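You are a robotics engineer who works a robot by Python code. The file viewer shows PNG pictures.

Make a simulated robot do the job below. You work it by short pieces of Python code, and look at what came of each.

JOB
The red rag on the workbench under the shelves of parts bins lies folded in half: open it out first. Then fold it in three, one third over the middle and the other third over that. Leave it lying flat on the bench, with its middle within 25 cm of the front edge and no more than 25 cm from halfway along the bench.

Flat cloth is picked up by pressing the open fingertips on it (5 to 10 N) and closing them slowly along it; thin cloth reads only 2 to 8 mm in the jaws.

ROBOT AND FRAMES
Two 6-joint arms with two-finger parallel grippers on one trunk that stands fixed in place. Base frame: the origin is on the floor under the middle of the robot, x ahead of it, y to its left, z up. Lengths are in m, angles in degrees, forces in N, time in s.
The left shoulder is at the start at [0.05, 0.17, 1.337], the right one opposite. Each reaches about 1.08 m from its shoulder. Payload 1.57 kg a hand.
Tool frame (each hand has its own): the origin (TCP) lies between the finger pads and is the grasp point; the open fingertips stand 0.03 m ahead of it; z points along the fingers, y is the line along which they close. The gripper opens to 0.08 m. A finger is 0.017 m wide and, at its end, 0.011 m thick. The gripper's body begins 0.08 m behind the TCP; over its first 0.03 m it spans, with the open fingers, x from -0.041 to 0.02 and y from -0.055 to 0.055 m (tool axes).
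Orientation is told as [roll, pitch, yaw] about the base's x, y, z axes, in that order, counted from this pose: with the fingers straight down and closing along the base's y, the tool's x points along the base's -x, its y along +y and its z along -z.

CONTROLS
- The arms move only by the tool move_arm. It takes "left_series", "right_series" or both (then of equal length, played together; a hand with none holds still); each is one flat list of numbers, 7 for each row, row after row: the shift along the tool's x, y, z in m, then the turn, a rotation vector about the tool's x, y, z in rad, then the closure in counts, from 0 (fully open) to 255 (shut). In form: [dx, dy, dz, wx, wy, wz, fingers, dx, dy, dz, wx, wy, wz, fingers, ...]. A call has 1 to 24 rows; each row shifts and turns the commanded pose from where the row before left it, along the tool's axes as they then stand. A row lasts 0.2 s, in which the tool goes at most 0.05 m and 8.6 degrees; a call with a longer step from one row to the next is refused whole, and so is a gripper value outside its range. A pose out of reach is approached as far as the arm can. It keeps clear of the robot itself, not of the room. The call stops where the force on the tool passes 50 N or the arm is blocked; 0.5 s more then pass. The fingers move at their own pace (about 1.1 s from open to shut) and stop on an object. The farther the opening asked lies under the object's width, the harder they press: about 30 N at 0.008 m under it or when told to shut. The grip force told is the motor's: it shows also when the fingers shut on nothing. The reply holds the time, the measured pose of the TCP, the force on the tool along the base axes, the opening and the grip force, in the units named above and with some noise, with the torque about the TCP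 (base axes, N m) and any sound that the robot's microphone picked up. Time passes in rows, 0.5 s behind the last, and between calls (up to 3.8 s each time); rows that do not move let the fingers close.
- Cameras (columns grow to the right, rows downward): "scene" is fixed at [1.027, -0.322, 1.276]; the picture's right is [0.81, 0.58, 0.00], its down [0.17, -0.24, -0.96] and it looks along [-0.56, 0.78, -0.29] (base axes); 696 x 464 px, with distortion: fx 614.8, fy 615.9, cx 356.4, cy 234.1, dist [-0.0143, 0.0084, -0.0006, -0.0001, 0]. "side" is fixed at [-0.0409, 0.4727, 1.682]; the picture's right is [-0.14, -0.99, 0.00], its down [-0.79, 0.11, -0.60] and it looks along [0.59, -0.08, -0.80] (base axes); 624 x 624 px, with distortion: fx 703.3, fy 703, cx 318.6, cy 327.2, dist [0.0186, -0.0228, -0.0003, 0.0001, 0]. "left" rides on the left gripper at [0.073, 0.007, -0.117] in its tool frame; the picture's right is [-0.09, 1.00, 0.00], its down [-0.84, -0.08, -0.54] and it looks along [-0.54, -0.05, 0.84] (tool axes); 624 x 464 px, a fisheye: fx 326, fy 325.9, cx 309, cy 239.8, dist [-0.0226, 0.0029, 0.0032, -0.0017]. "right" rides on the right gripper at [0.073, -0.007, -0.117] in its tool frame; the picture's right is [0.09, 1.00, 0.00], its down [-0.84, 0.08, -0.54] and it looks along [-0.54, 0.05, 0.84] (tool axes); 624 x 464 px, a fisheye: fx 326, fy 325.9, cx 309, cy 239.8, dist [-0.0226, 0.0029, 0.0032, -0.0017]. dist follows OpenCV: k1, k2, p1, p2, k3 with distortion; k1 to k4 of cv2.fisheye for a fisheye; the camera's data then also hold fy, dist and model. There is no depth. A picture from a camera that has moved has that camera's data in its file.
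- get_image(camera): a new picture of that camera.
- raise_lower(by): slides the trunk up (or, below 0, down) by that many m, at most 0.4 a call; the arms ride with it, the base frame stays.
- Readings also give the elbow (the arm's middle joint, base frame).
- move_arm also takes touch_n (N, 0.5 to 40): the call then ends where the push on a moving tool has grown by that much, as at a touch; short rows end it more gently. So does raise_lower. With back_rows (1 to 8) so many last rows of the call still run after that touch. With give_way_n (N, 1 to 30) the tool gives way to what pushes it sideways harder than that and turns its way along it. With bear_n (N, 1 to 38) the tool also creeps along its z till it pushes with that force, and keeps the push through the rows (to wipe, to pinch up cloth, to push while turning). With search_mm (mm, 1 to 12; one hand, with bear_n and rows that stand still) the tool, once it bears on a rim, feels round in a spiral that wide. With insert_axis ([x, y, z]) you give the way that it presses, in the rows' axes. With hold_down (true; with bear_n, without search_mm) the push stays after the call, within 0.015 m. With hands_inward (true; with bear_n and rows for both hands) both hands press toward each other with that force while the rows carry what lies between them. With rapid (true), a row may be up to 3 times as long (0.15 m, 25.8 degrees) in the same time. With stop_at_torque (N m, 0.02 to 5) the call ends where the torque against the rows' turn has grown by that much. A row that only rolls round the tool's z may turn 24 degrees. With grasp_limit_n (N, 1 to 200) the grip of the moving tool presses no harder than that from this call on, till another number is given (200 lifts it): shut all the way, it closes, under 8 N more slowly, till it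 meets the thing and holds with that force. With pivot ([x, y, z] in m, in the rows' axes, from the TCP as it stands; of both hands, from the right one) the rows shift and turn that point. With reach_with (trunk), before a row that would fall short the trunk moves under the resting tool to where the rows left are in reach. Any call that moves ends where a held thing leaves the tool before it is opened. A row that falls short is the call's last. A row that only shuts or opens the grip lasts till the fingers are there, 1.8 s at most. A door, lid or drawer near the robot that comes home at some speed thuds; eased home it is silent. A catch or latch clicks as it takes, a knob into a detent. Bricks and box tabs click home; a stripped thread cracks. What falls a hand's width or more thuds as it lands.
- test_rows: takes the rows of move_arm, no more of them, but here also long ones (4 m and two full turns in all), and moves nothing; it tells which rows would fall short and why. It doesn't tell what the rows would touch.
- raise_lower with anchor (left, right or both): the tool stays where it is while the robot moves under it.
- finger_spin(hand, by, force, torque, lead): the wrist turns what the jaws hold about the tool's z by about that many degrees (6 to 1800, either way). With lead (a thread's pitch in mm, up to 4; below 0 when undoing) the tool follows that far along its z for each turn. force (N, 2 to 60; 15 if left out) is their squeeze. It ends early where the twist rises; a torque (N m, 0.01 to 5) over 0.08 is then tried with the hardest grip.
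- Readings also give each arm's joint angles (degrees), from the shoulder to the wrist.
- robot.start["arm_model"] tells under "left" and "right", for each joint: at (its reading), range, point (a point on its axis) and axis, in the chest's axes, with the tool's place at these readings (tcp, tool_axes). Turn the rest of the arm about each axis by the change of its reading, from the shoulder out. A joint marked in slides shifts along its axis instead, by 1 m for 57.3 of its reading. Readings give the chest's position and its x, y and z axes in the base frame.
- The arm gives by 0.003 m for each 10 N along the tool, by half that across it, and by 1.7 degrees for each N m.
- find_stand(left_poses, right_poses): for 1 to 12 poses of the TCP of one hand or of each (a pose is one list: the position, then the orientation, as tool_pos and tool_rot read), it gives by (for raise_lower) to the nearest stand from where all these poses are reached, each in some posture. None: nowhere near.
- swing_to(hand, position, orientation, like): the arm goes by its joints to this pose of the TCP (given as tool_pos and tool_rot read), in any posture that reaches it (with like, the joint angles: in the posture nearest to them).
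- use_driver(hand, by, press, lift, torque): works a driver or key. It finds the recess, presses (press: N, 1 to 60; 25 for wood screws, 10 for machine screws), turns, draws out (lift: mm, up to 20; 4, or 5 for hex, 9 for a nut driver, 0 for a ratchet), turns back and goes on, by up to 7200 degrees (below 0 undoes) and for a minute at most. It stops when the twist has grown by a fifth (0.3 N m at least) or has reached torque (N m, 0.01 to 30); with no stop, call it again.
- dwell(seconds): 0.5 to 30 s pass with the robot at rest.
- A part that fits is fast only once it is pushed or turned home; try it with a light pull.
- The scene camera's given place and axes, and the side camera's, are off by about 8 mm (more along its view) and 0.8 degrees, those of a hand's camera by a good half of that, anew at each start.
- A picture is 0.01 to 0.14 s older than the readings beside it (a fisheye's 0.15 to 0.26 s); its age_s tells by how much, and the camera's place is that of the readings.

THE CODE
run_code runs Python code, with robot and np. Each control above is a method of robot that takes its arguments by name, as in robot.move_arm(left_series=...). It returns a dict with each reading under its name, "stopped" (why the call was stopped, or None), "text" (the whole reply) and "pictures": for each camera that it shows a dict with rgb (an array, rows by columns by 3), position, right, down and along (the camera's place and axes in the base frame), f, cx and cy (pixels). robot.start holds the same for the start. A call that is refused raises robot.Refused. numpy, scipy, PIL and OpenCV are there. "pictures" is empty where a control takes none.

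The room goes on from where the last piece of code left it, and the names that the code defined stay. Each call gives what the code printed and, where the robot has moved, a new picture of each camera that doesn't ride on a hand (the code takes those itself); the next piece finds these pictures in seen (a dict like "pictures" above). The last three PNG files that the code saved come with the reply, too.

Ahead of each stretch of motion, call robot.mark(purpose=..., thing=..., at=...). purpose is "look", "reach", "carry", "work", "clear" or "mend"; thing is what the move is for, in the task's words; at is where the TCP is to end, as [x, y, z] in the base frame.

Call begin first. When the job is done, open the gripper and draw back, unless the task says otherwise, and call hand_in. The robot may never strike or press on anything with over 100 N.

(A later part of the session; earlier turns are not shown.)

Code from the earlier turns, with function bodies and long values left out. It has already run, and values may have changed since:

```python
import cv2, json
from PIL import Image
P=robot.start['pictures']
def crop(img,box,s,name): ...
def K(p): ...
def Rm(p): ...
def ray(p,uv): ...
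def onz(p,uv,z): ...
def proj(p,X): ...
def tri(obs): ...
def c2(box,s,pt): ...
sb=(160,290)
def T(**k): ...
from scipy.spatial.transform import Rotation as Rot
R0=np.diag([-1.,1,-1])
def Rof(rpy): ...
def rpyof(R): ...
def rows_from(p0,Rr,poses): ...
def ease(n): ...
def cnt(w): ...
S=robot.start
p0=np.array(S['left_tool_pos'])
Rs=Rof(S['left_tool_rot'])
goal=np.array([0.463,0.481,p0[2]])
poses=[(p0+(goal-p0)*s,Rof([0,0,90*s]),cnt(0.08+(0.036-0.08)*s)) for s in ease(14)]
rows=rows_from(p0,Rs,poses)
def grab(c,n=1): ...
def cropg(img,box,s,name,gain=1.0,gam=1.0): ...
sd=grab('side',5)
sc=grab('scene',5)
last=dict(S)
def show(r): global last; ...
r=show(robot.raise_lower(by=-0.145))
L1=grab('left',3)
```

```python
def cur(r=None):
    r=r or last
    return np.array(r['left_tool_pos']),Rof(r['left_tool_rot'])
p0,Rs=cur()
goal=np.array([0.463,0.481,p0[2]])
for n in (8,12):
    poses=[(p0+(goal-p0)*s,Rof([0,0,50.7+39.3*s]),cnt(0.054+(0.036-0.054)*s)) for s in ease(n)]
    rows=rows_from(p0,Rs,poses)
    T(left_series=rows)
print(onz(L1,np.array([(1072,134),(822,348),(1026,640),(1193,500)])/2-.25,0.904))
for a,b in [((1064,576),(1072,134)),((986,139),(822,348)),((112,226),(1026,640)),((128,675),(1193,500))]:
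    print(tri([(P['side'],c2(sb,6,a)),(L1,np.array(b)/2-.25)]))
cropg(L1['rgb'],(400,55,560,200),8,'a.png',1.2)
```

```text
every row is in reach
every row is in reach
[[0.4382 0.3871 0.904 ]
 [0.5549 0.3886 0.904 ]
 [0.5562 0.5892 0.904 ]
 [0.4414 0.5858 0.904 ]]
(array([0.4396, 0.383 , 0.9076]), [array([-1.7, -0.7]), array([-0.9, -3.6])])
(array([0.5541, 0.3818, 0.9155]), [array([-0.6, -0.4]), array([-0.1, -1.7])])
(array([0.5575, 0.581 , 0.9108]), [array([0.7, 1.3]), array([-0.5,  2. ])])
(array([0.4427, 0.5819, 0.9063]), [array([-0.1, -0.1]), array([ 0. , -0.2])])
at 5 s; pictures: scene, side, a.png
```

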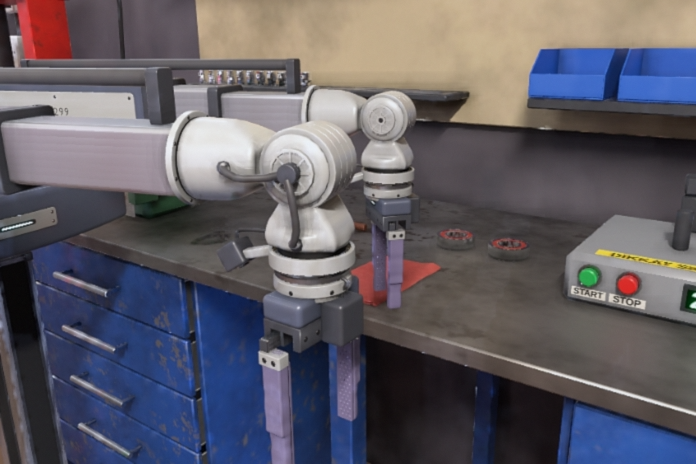

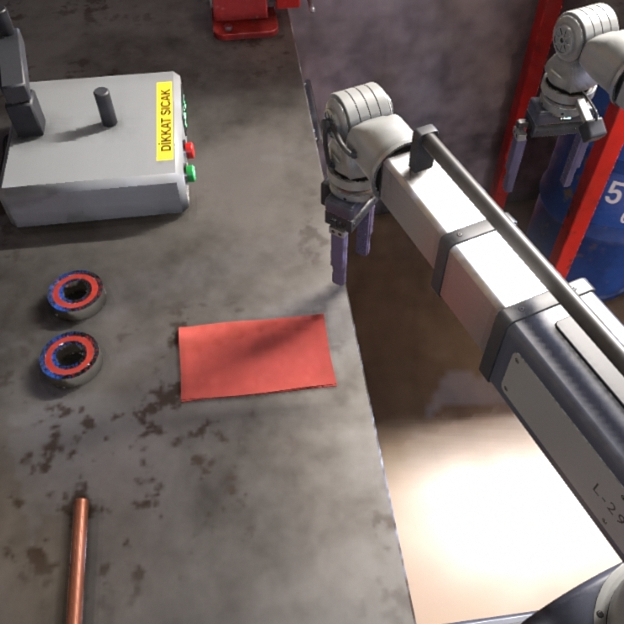

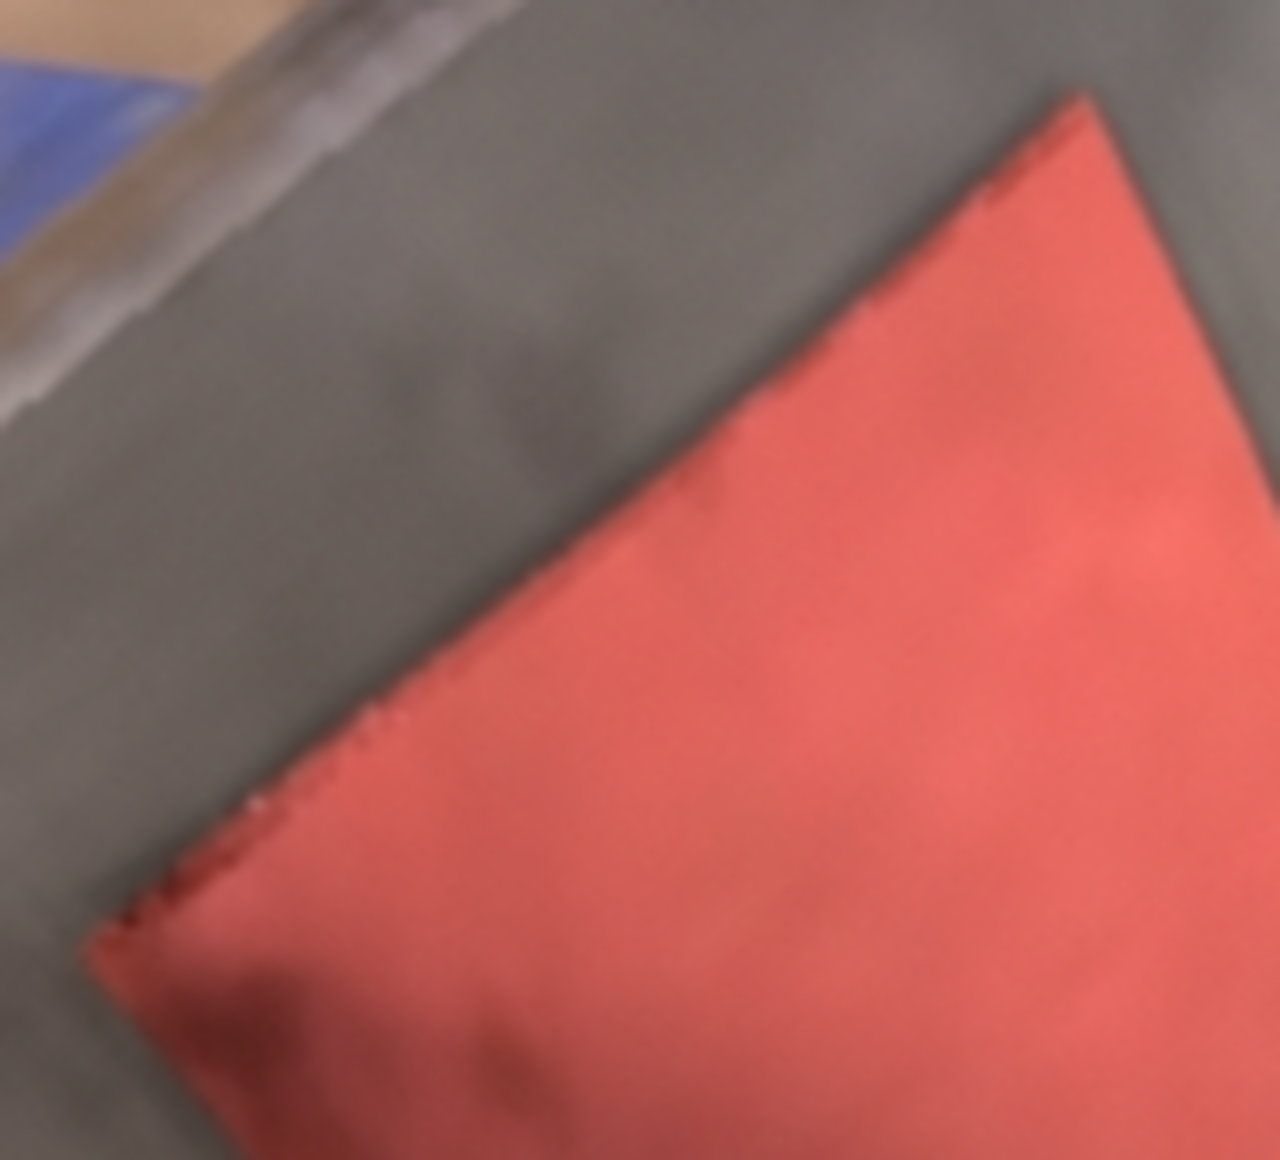

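```python
goal=np.array([0.461,0.484,p0[2]])
poses=[(p0+(goal-p0)*s,Rof([0,0,50.7+39.3*s]),cnt(0.054+(0.036-0.054)*s)) for s in ease(12)]
r=show(robot.move_arm(left_series=rows_from(p0,Rs,poses)))
print(r['left_joint angles'])
L2=grab('left',3)
cropg(L2['rgb'],(0,0,624,464),2,'a.png',1.2)
cropg(L2['rgb'],(230,20,450,220),5,'b.png',1.2)
```

```text
t 7.8 stop None pos [0.4607, 0.4844, 0.97] rot [-0.1, 0.2, 90.0] F [-0.8, 0.0, -0.2] Tq [-0.01, 0.0, -0.01] w 0.0368 gf 0.1
    ["left joints allow a turn about the tool's z of: [0.0, 0.0]"]
[37.5, 0.0, 2.6, 4.1, 0.2, -90.0, 52.6]
at 8 s; pictures: scene, side, a.png, b.png
```

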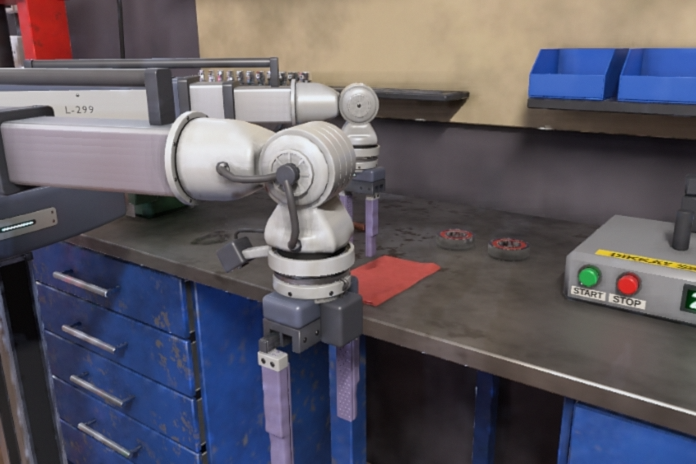

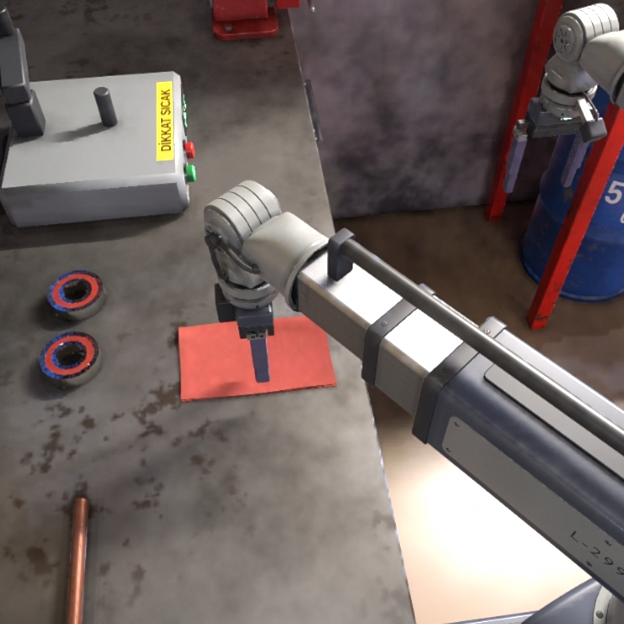

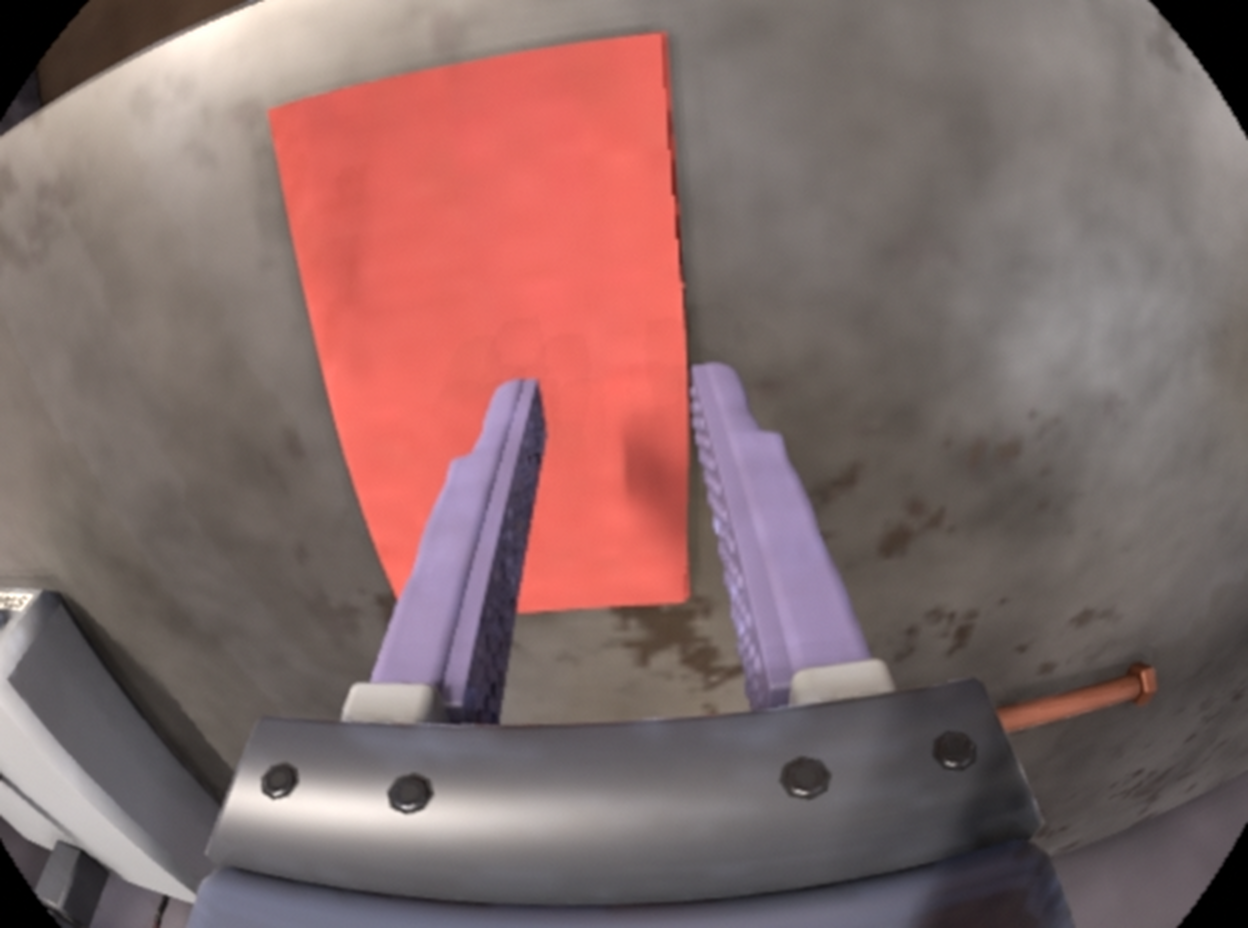

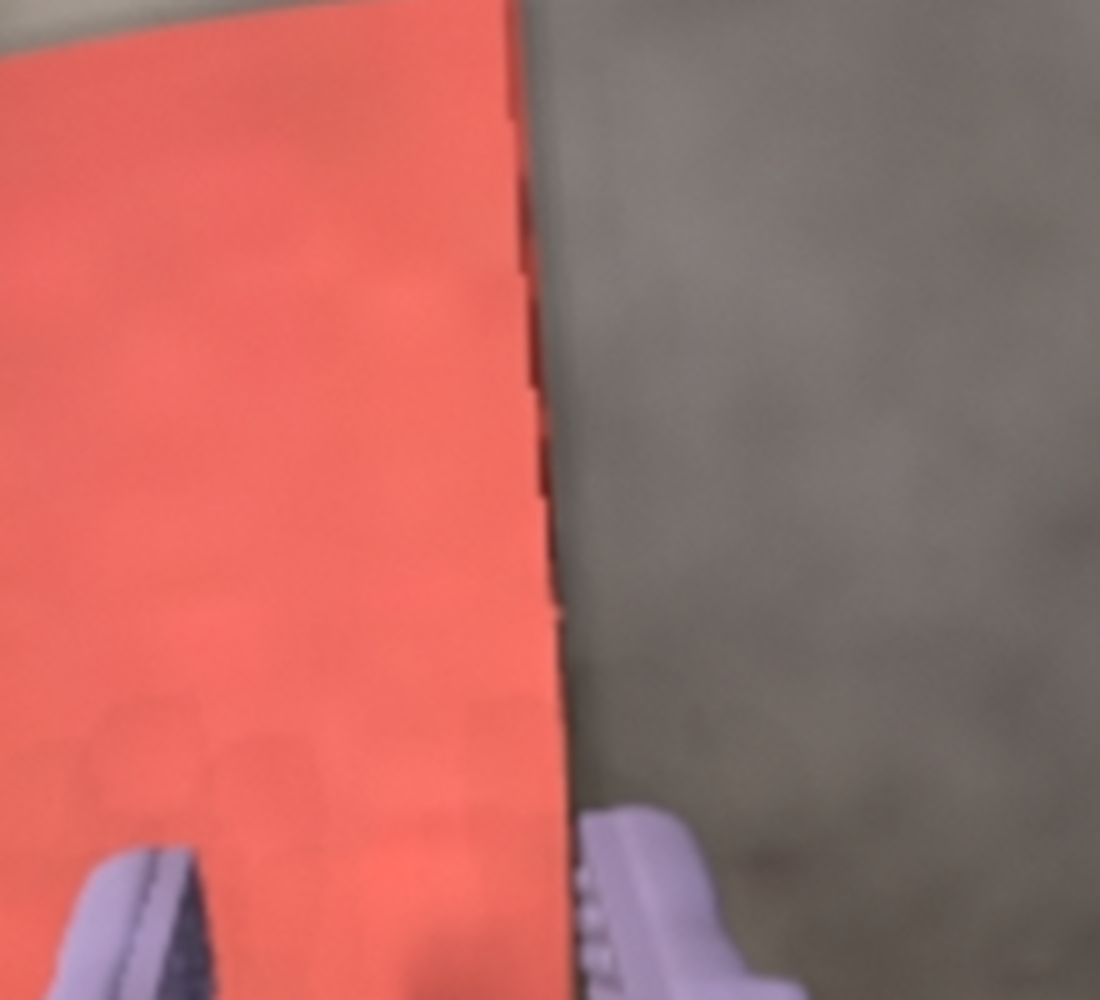

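```python
p0,Rs=cur()
w=last['left_grip_width']
pts=np.array([[0.0085,w/2,0.03],[0.0085,-w/2,0.03],[-0.0085,w/2,0.03],[-0.0085,-w/2,0.03],[0.0085,w/2+.011,0.03],[0.0085,-w/2-.011,0.03]])
print(proj(L2,p0+pts@Rs.T))
for zz in (0.900,0.904,0.908):
    print(zz,onz(L2,np.array([(664,33),(270,111),(689,600),(684,300),(687,370),(330,390)])/2-.25,zz))
for a,b in [((1072,134),(666,33)),((822,348),(270,111)),((1193,500),(689,600))]:
    print(tri([(L1,np.array(a)/2-.25),(L2,np.array(b)/2-.25)]))
cropg(L2['rgb'],(235,165,395,245),8,'b.png',1.2)
T(left_series=[0,0,0,0,0,0.1,140]);T(left_series=[0,0,0,0,0,-0.1,140]);T(left_series=[0,-0.02,0,0,0,0,140]);T(left_series=[0,0,0,0,0,0,140])
```

```text
[[341.9838 184.7412]
 [268.3189 191.0197]
 [343.4365 214.7556]
 [273.1768 220.4167]
 [363.9339 183.2408]
 [247.0438 193.1907]]
0.9 [[0.4384 0.3894 0.9   ]
 [0.5569 0.3904 0.9   ]
 [0.4413 0.5907 0.9   ]
 [0.4386 0.4699 0.9   ]
 [0.4388 0.4931 0.9   ]
 [0.5584 0.4869 0.9   ]]
0.904 [[0.4387 0.3899 0.904 ]
 [0.5547 0.3908 0.904 ]
 [0.4416 0.5869 0.904 ]
 [0.4389 0.4687 0.904 ]
 [0.4391 0.4913 0.904 ]
 [0.5561 0.4853 0.904 ]]
0.908 [[0.439  0.3904 0.908 ]
 [0.5524 0.3913 0.908 ]
 [0.4418 0.5831 0.908 ]
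 [0.4392 0.4675 0.908 ]
 [0.4394 0.4896 0.908 ]
 [0.5539 0.4837 0.908 ]]
(array([0.4373, 0.389 , 0.9013]), [array([-0.3,  1.2]), array([ 1.2, -1.1])])
(array([0.5554, 0.3902, 0.9017]), [array([-0.1,  0.9]), array([ 0.6, -0.8])])
(array([0.4413, 0.5868, 0.9037]), [array([-0. ,  0.4]), array([ 0.3, -0.4])])
every row is in reach
every row is in reach
every row is in reach
every row is in reach
at 8 s; pictures: scene, side, b.png
```

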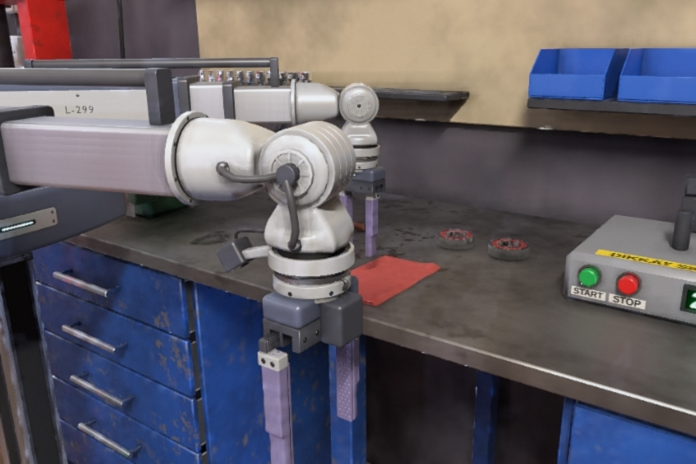

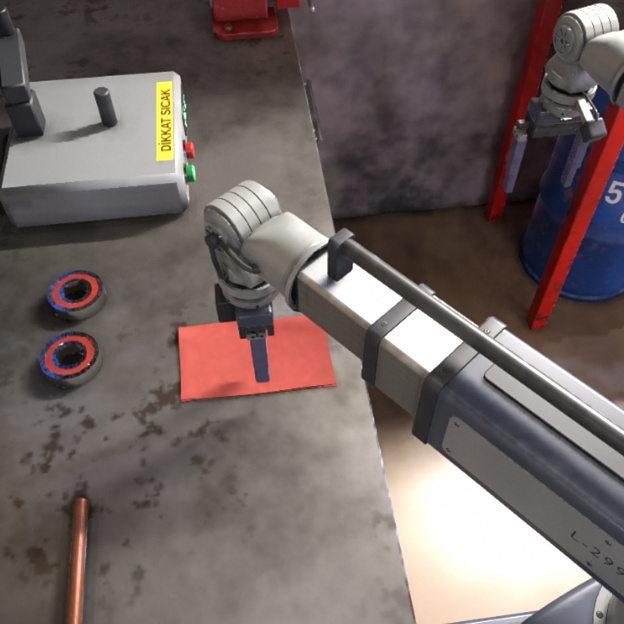

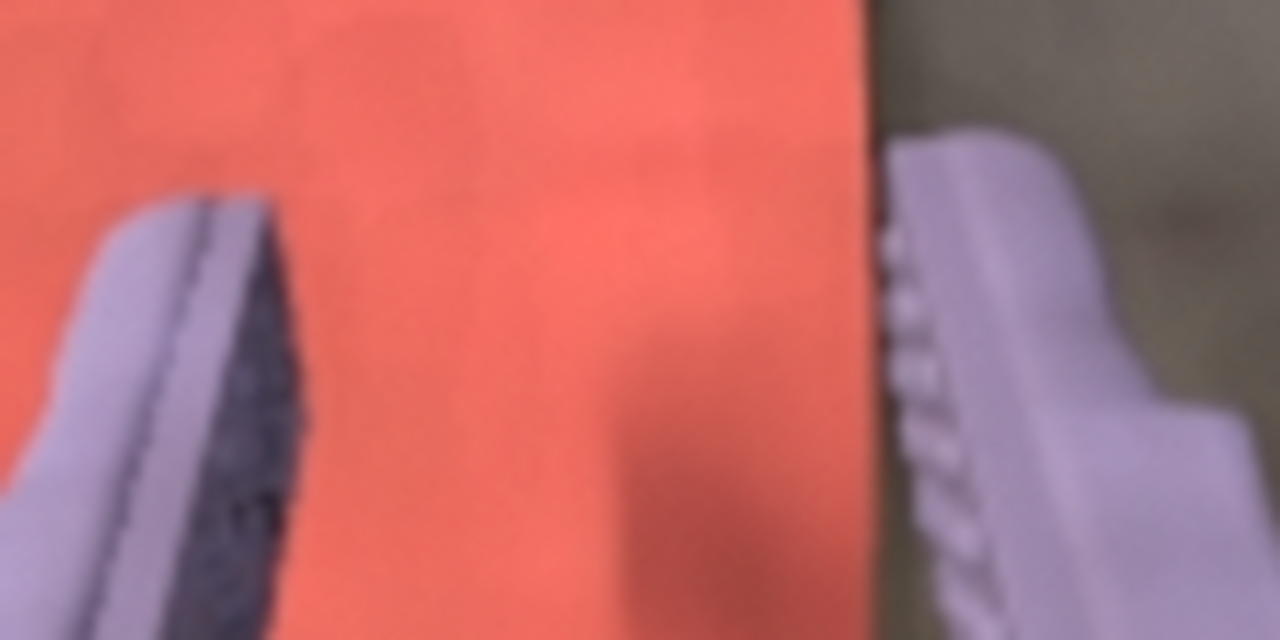

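```python
G=cnt(0.036)
p0,Rs=cur()
Rv=Rof([0,0,90])
goal=np.array([0.464,0.488,p0[2]])
robot.mark(purpose='reach',thing='top layer of the red rag',at=[0.464,0.488,0.933])
r=show(robot.move_arm(left_series=rows_from(p0,Rv,[(goal,Rv,G)])))
r=show(robot.raise_lower(by=-0.030))
r=show(robot.raise_lower(by=-0.012,touch_n=2.5))
r=show(robot.dwell(seconds=0.5))
print(r['chest position'])
L3=grab('left',3)
cropg(L3['rgb'],(0,0,624,464),2,'a.png',1.1)
cropg(L3['rgb'],(235,145,395,265),8,'b.png',1.1)
```

```text
t 8.5 stop None pos [0.4641, 0.4877, 0.9714] rot [-0.1, 0.2, 90.0] F [0.0, -0.9, -0.3] Tq [0.02, -0.01, 0.02] w 0.0368 gf 0.1
    ["left joints allow a turn about the tool's z of: [220.0, -120.0]"]
t 9.5 stop None pos [0.4629, 0.4877, 0.941] rot [-0.1, 0.2, 90.0] F [0.3, -0.7, 1.2] Tq [0.04, 0.04, 0.04] w 0.0368 gf 0.0
t 10.9 stop the force on the tool changed by as much as was asked; the commanded pose is now the measured one pos [0.4634, 0.4884, 0.9331] rot [0.1, 0.2, 90.0] F [1.4, 0.0, 2.5] Tq [0.04, 0.04, -0.01] w 0.0367 gf 0.0
    ['stopped: the force on the tool changed by as much as was asked; the commanded pose is now the measured one']
t 11.4 stop None pos [0.4644, 0.4876, 0.9313] rot [0.0, 0.4, 89.8] F [0.9, -0.1, 3.3] Tq [0.01, 0.07, 0.01] w 0.0359 gf 0.1
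[-0.0002, 0.0012, 1.1531]
at 11 s; pictures: scene, side, a.png, b.png
```

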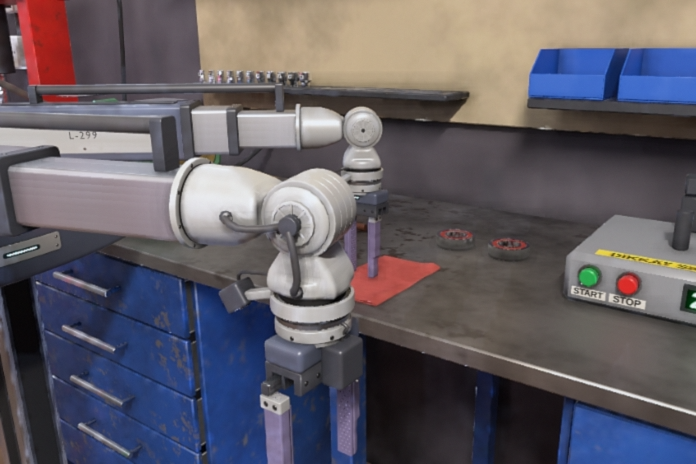

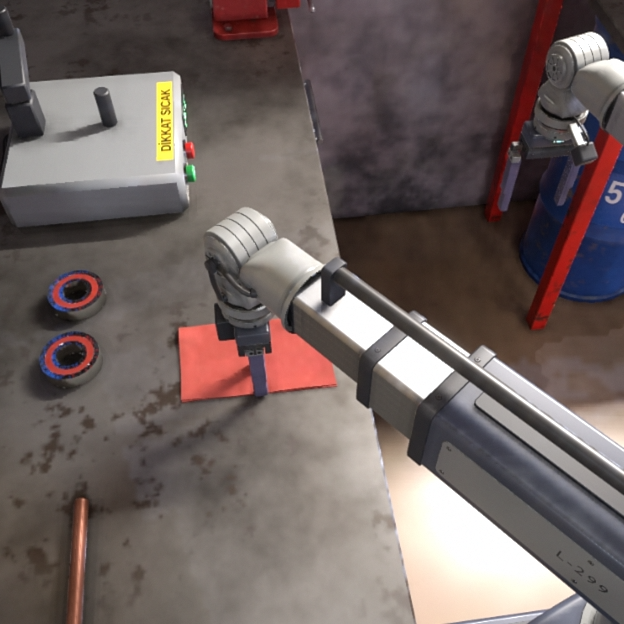

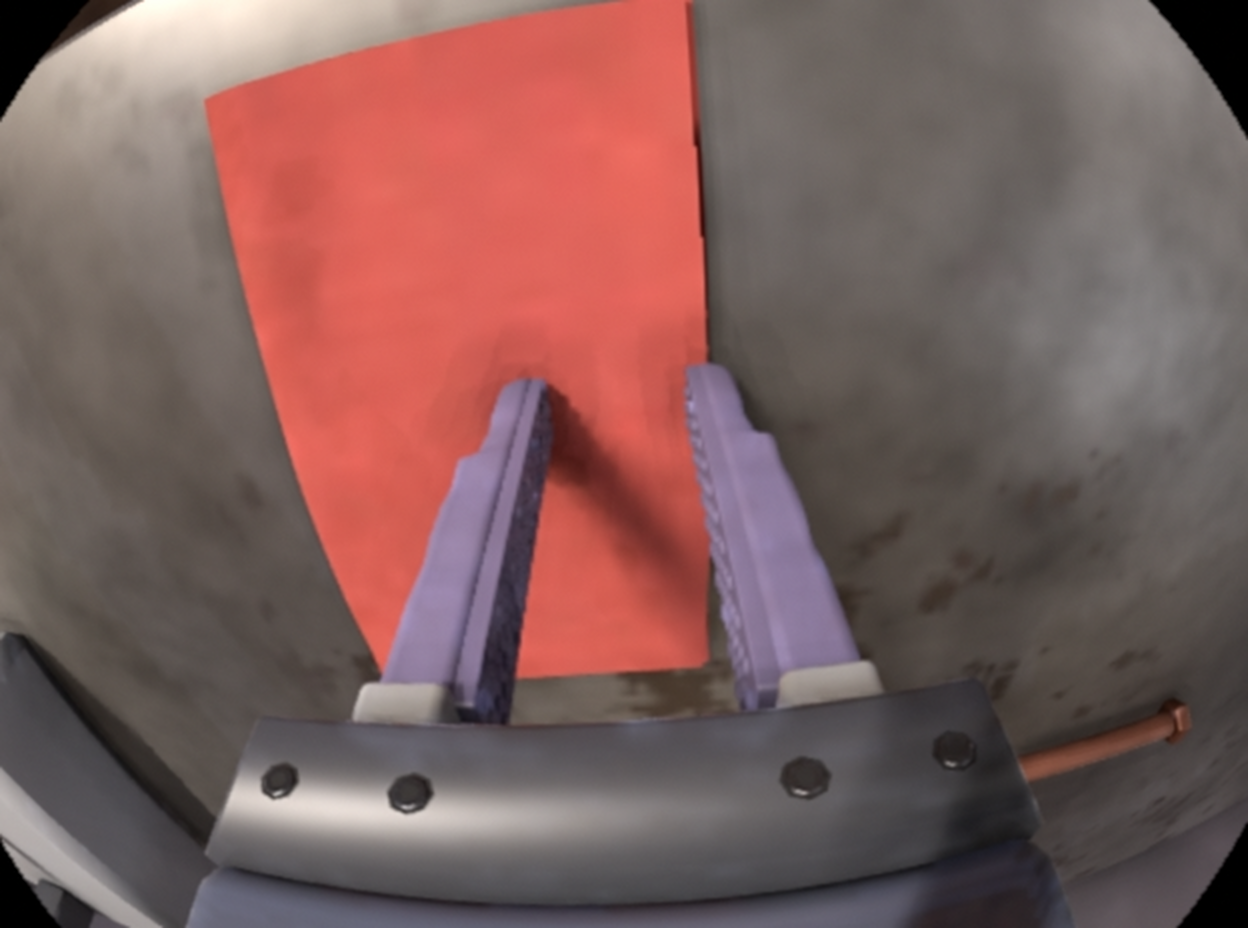

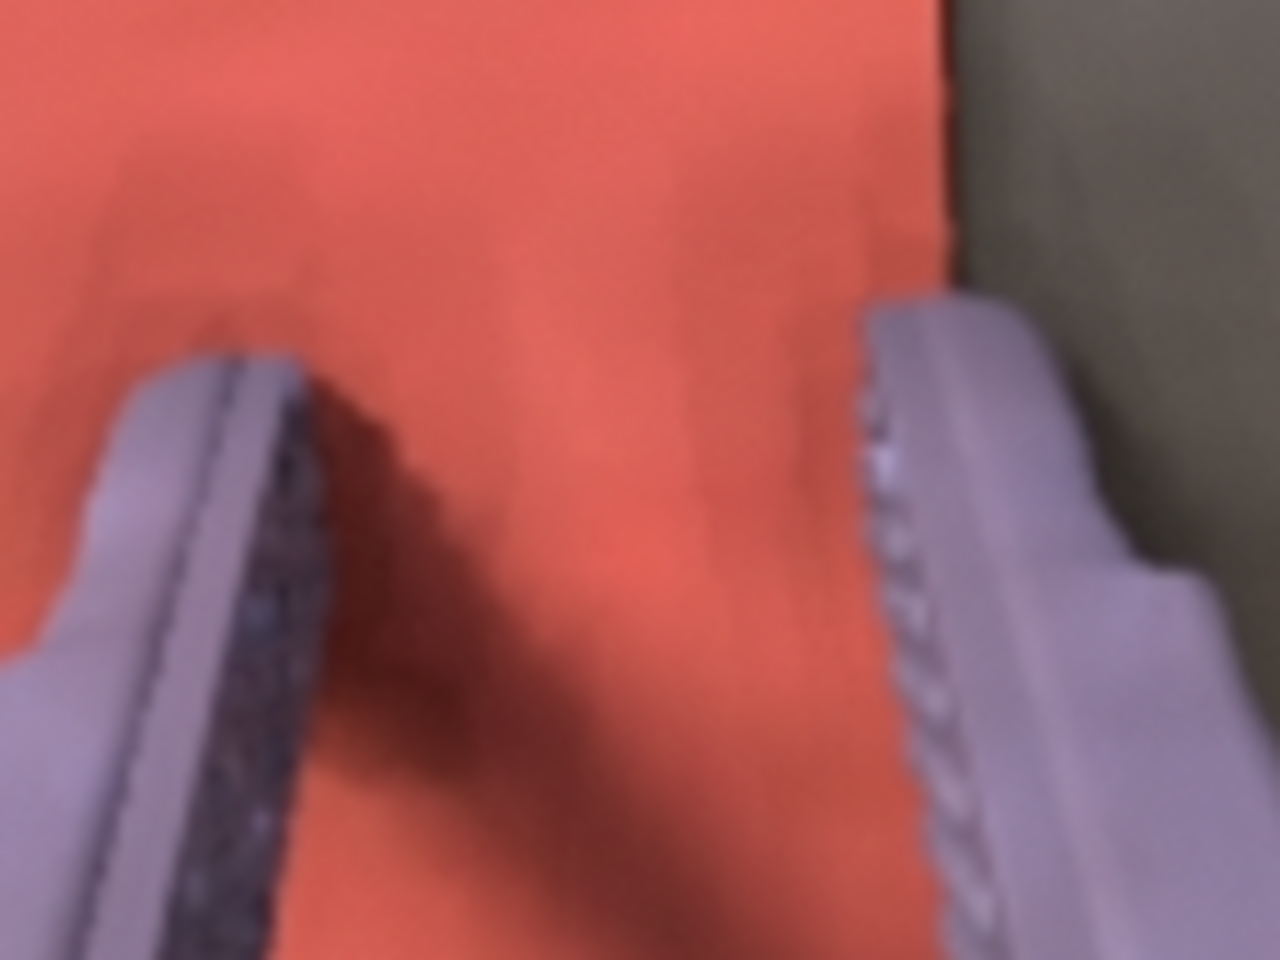

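```python
robot.mark(purpose='work',thing='top layer of the red rag',at=[0.481,0.488,0.932])
def pinch_rows(w0,w1,n,k=0.5):
    # k: hand shift along tool y per unit of closing (-0.5 keeps the -y finger still)
    rows=[]
    for i in range(1,n+1):
        rows+=[0,k*(w0-w1)/n,0,0,0,0,cnt(w0+(w1-w0)*i/n)]
    return rows
r=show(robot.move_arm(left_series=pinch_rows(0.036,0.023,4,-0.5)))
L4=grab('left',3)
cropg(L4['rgb'],(0,0,624,464),2,'a.png',1.1)
cropg(L4['rgb'],(235,145,395,265),8,'b.png',1.1)
sd=grab('side',2);cropg(sd['rgb'],(160,290,360,420),6,'c.png',1.1)
```

```text
t 12.5 stop None pos [0.469, 0.4892, 0.9322] rot [-0.1, 0.3, 90.0] F [0.3, -0.2, 2.8] Tq [-0.03, 0.03, -0.03] w 0.0223 gf 0.4
    ["left joints allow a turn about the tool's z of: [220.0, -120.0]"]
at 13 s; pictures: scene, side, a.png, b.png, c.png
```

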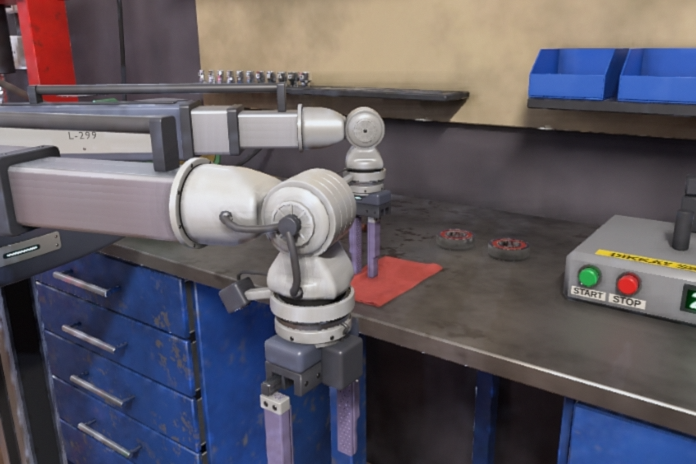

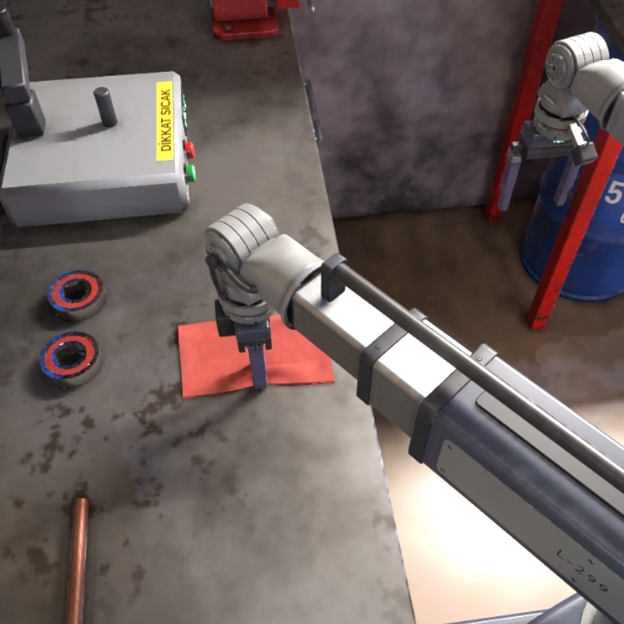

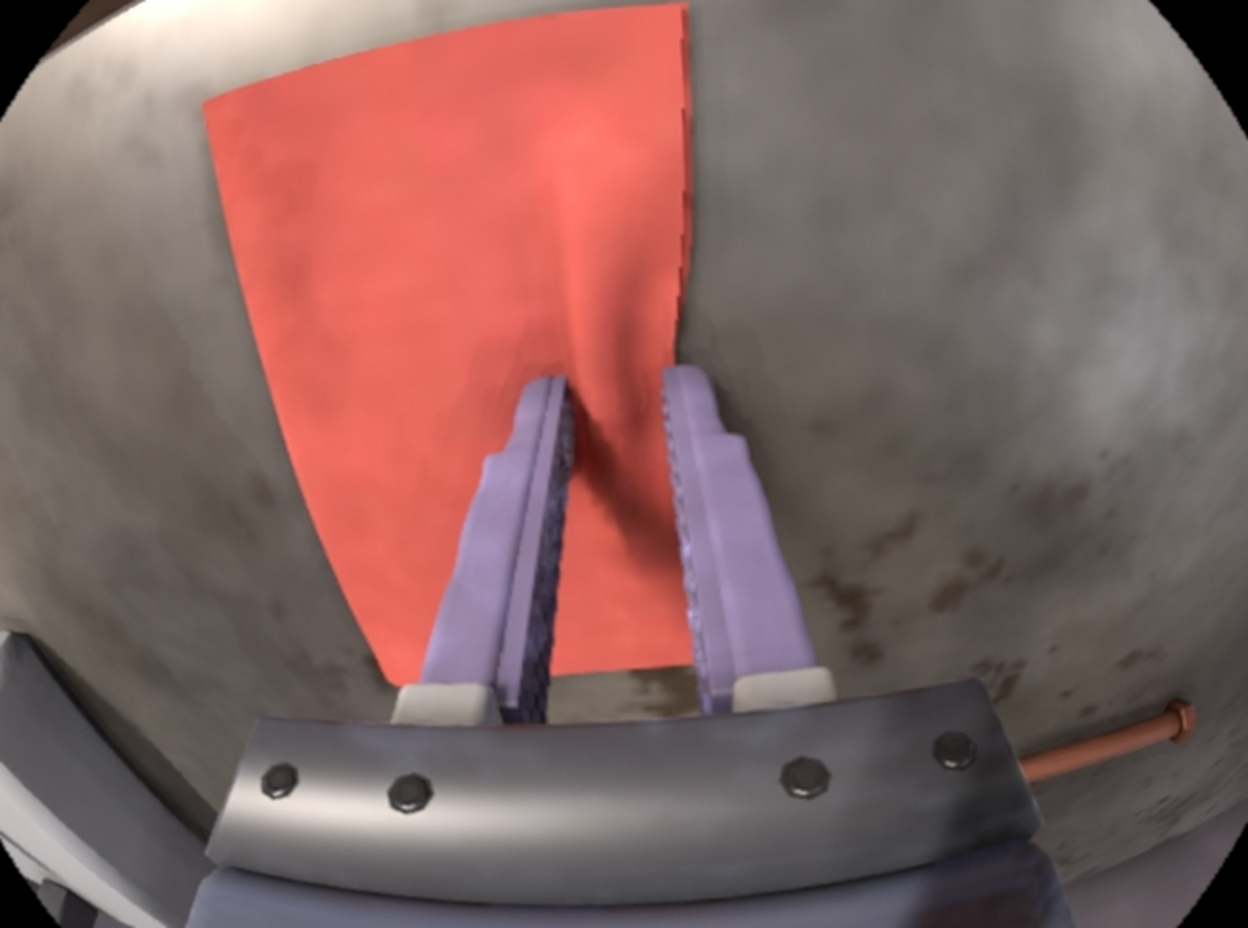

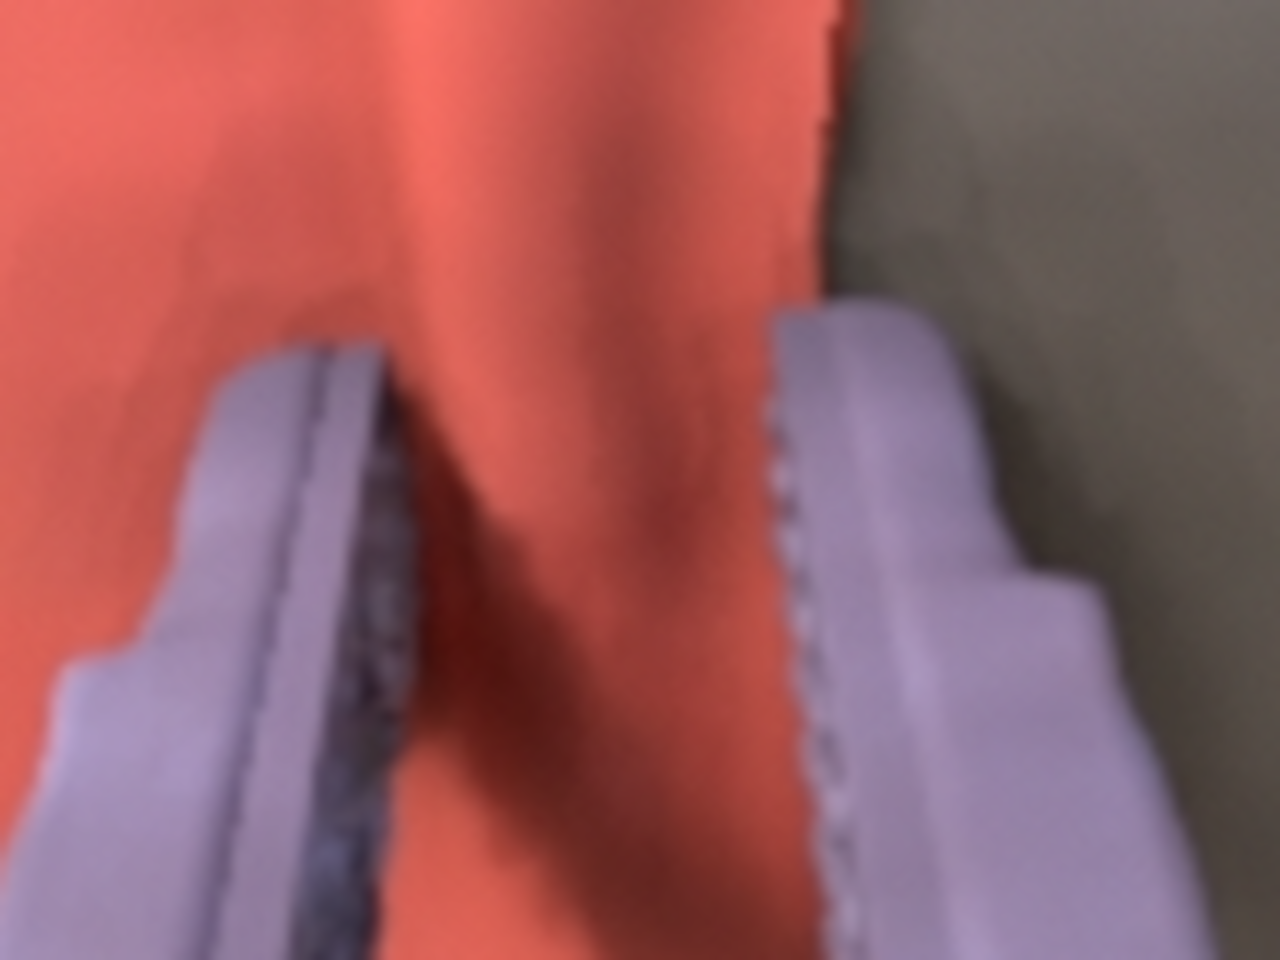

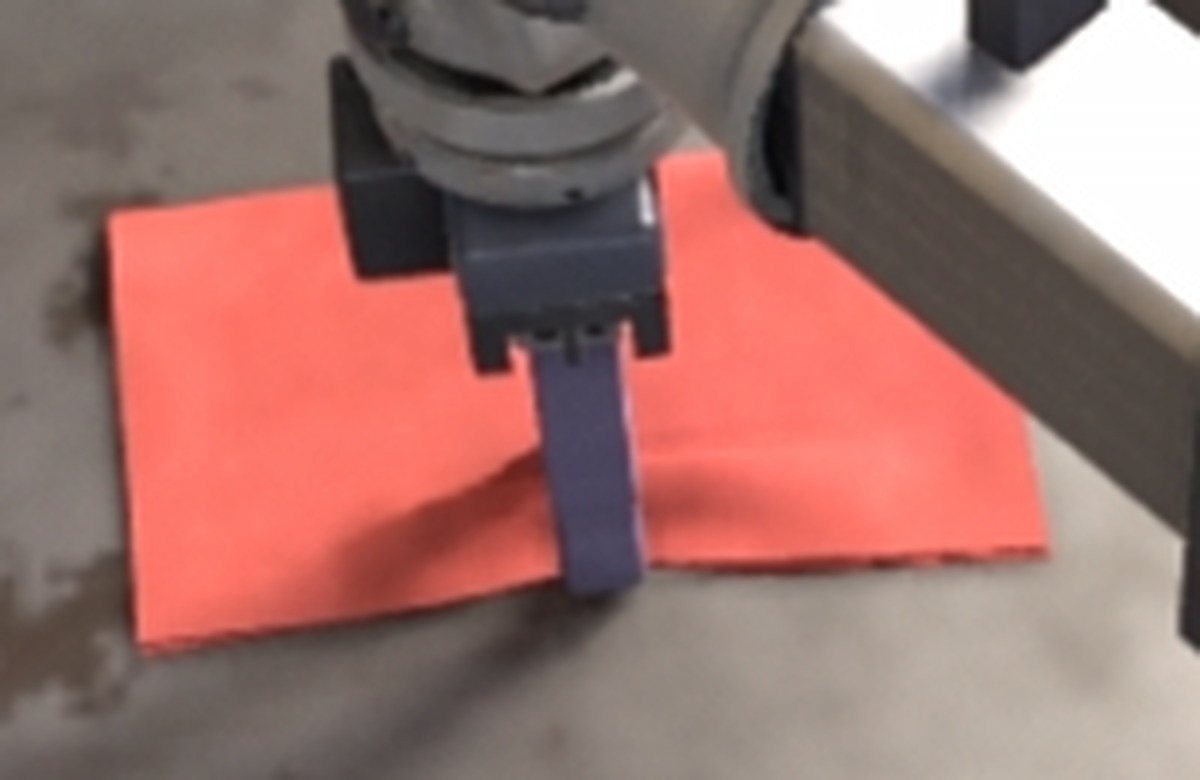

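```python
r=robot.get_image(camera='left'); print(r.keys()); print(r['text'])
cropg(L4['rgb'],(300,0,380,200),6,'a.png',1.1)
sd=grab('side',5);cropg(sd['rgb'],(250,365,345,405),13,'b.png',1.0)
```

```text
dict_keys(['stopped', 'text', 'taken', 'pictures'])
taken
at 13 s; pictures: a.png, b.png
```

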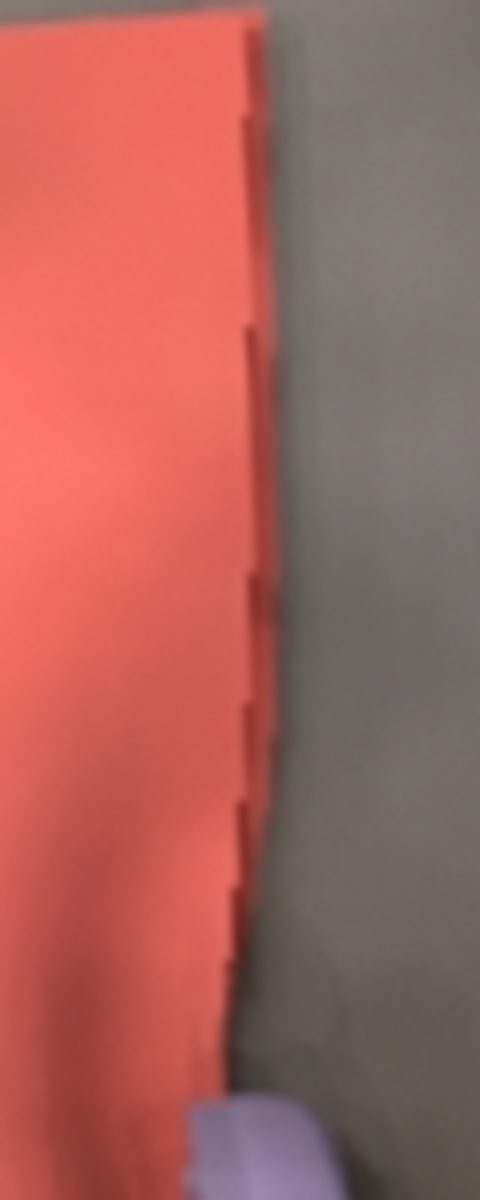

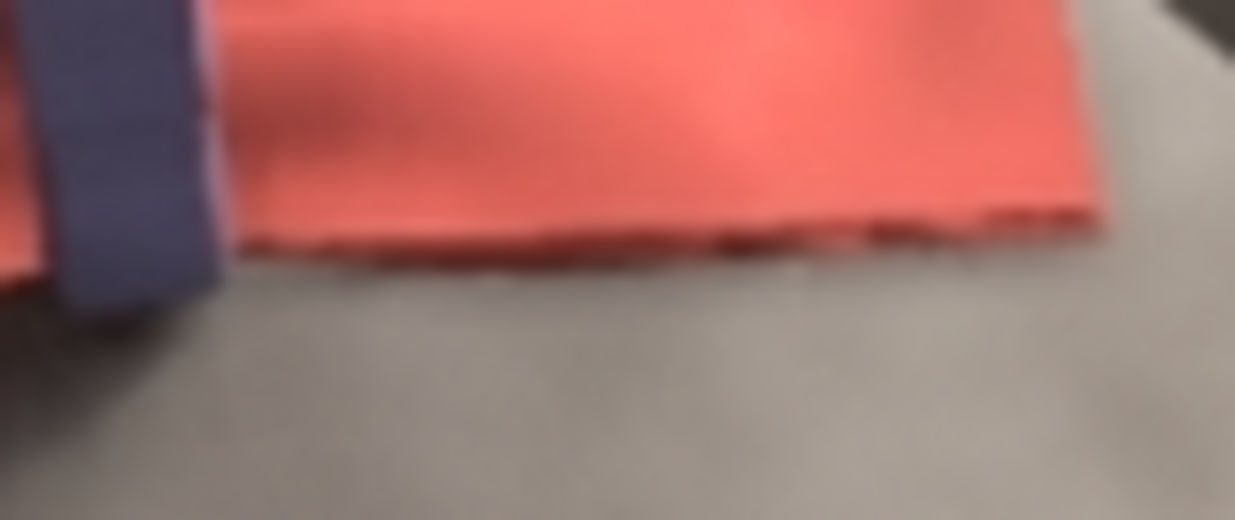

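```python
robot.mark(purpose='mend',thing='top layer of the red rag',at=[0.463,0.488,0.934])
r=show(robot.move_arm(left_series=pinch_rows(0.023,0.037,4,-0.5)))
log=[]
def meas(t=1.0):
    r=robot.dwell(seconds=t)
    global last; last=r
    print('  z',r['left_tool_pos'][2],'chest',r['chest position'][2],'travel',r['trunk travel left (down, up)'],'F',r['left_wrist_force'],'Tq',r['left_wrist_torque'],'rot',r['left_tool_rot'],'Fr',r['right_wrist_force'],'w',r['left_grip_width'])
    return r
meas()
L5=grab('left',3)
cropg(L5['rgb'],(0,0,624,464),2,'a.png',1.1)
for i in range(3):
    r=robot.raise_lower(by=0.0006); print(r['stopped']); meas(0.8)
L6=grab('left',3)
cropg(L6['rgb'],(235,145,395,265),8,'b.png',1.1)
```

```text
t 13.7 stop None pos [0.4642, 0.4884, 0.9326] rot [-0.1, 0.3, 90.0] F [1.1, -0.1, 2.4] Tq [-0.01, 0.02, -0.03] w 0.0374 gf 0.1
    ["left joints allow a turn about the tool's z of: [220.0, -120.0]"]
  z 0.9326 chest 1.1531 travel [-0.658, 0.312] F [0.1, -0.2, 3.4] Tq [-0.04, -0.02, -0.01] rot [0.0, 0.3, 90.0] Fr [-0.4, -0.8, 0.0] w 0.0374
None
  z 0.9326 chest 1.1531 travel [-0.659, 0.311] F [1.4, -0.4, 2.5] Tq [-0.02, 0.04, 0.02] rot [0.0, 0.3, 90.0] Fr [0.7, 0.2, -0.1] w 0.0374
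None
  z 0.935 chest 1.1538 travel [-0.66, 0.31] F [-0.8, 0.4, 0.1] Tq [0.02, -0.04, 0.03] rot [-0.1, 0.4, 90.0] Fr [-0.2, -0.2, -0.5] w 0.0374
None
  z 0.9347 chest 1.1549 travel [-0.66, 0.31] F [-0.6, 0.5, 0.0] Tq [0.03, -0.01, -0.02] rot [-0.1, 0.4, 90.0] Fr [0.4, 0.4, 0.5] w 0.0377
at 19 s; pictures: scene, side, a.png, b.png
```

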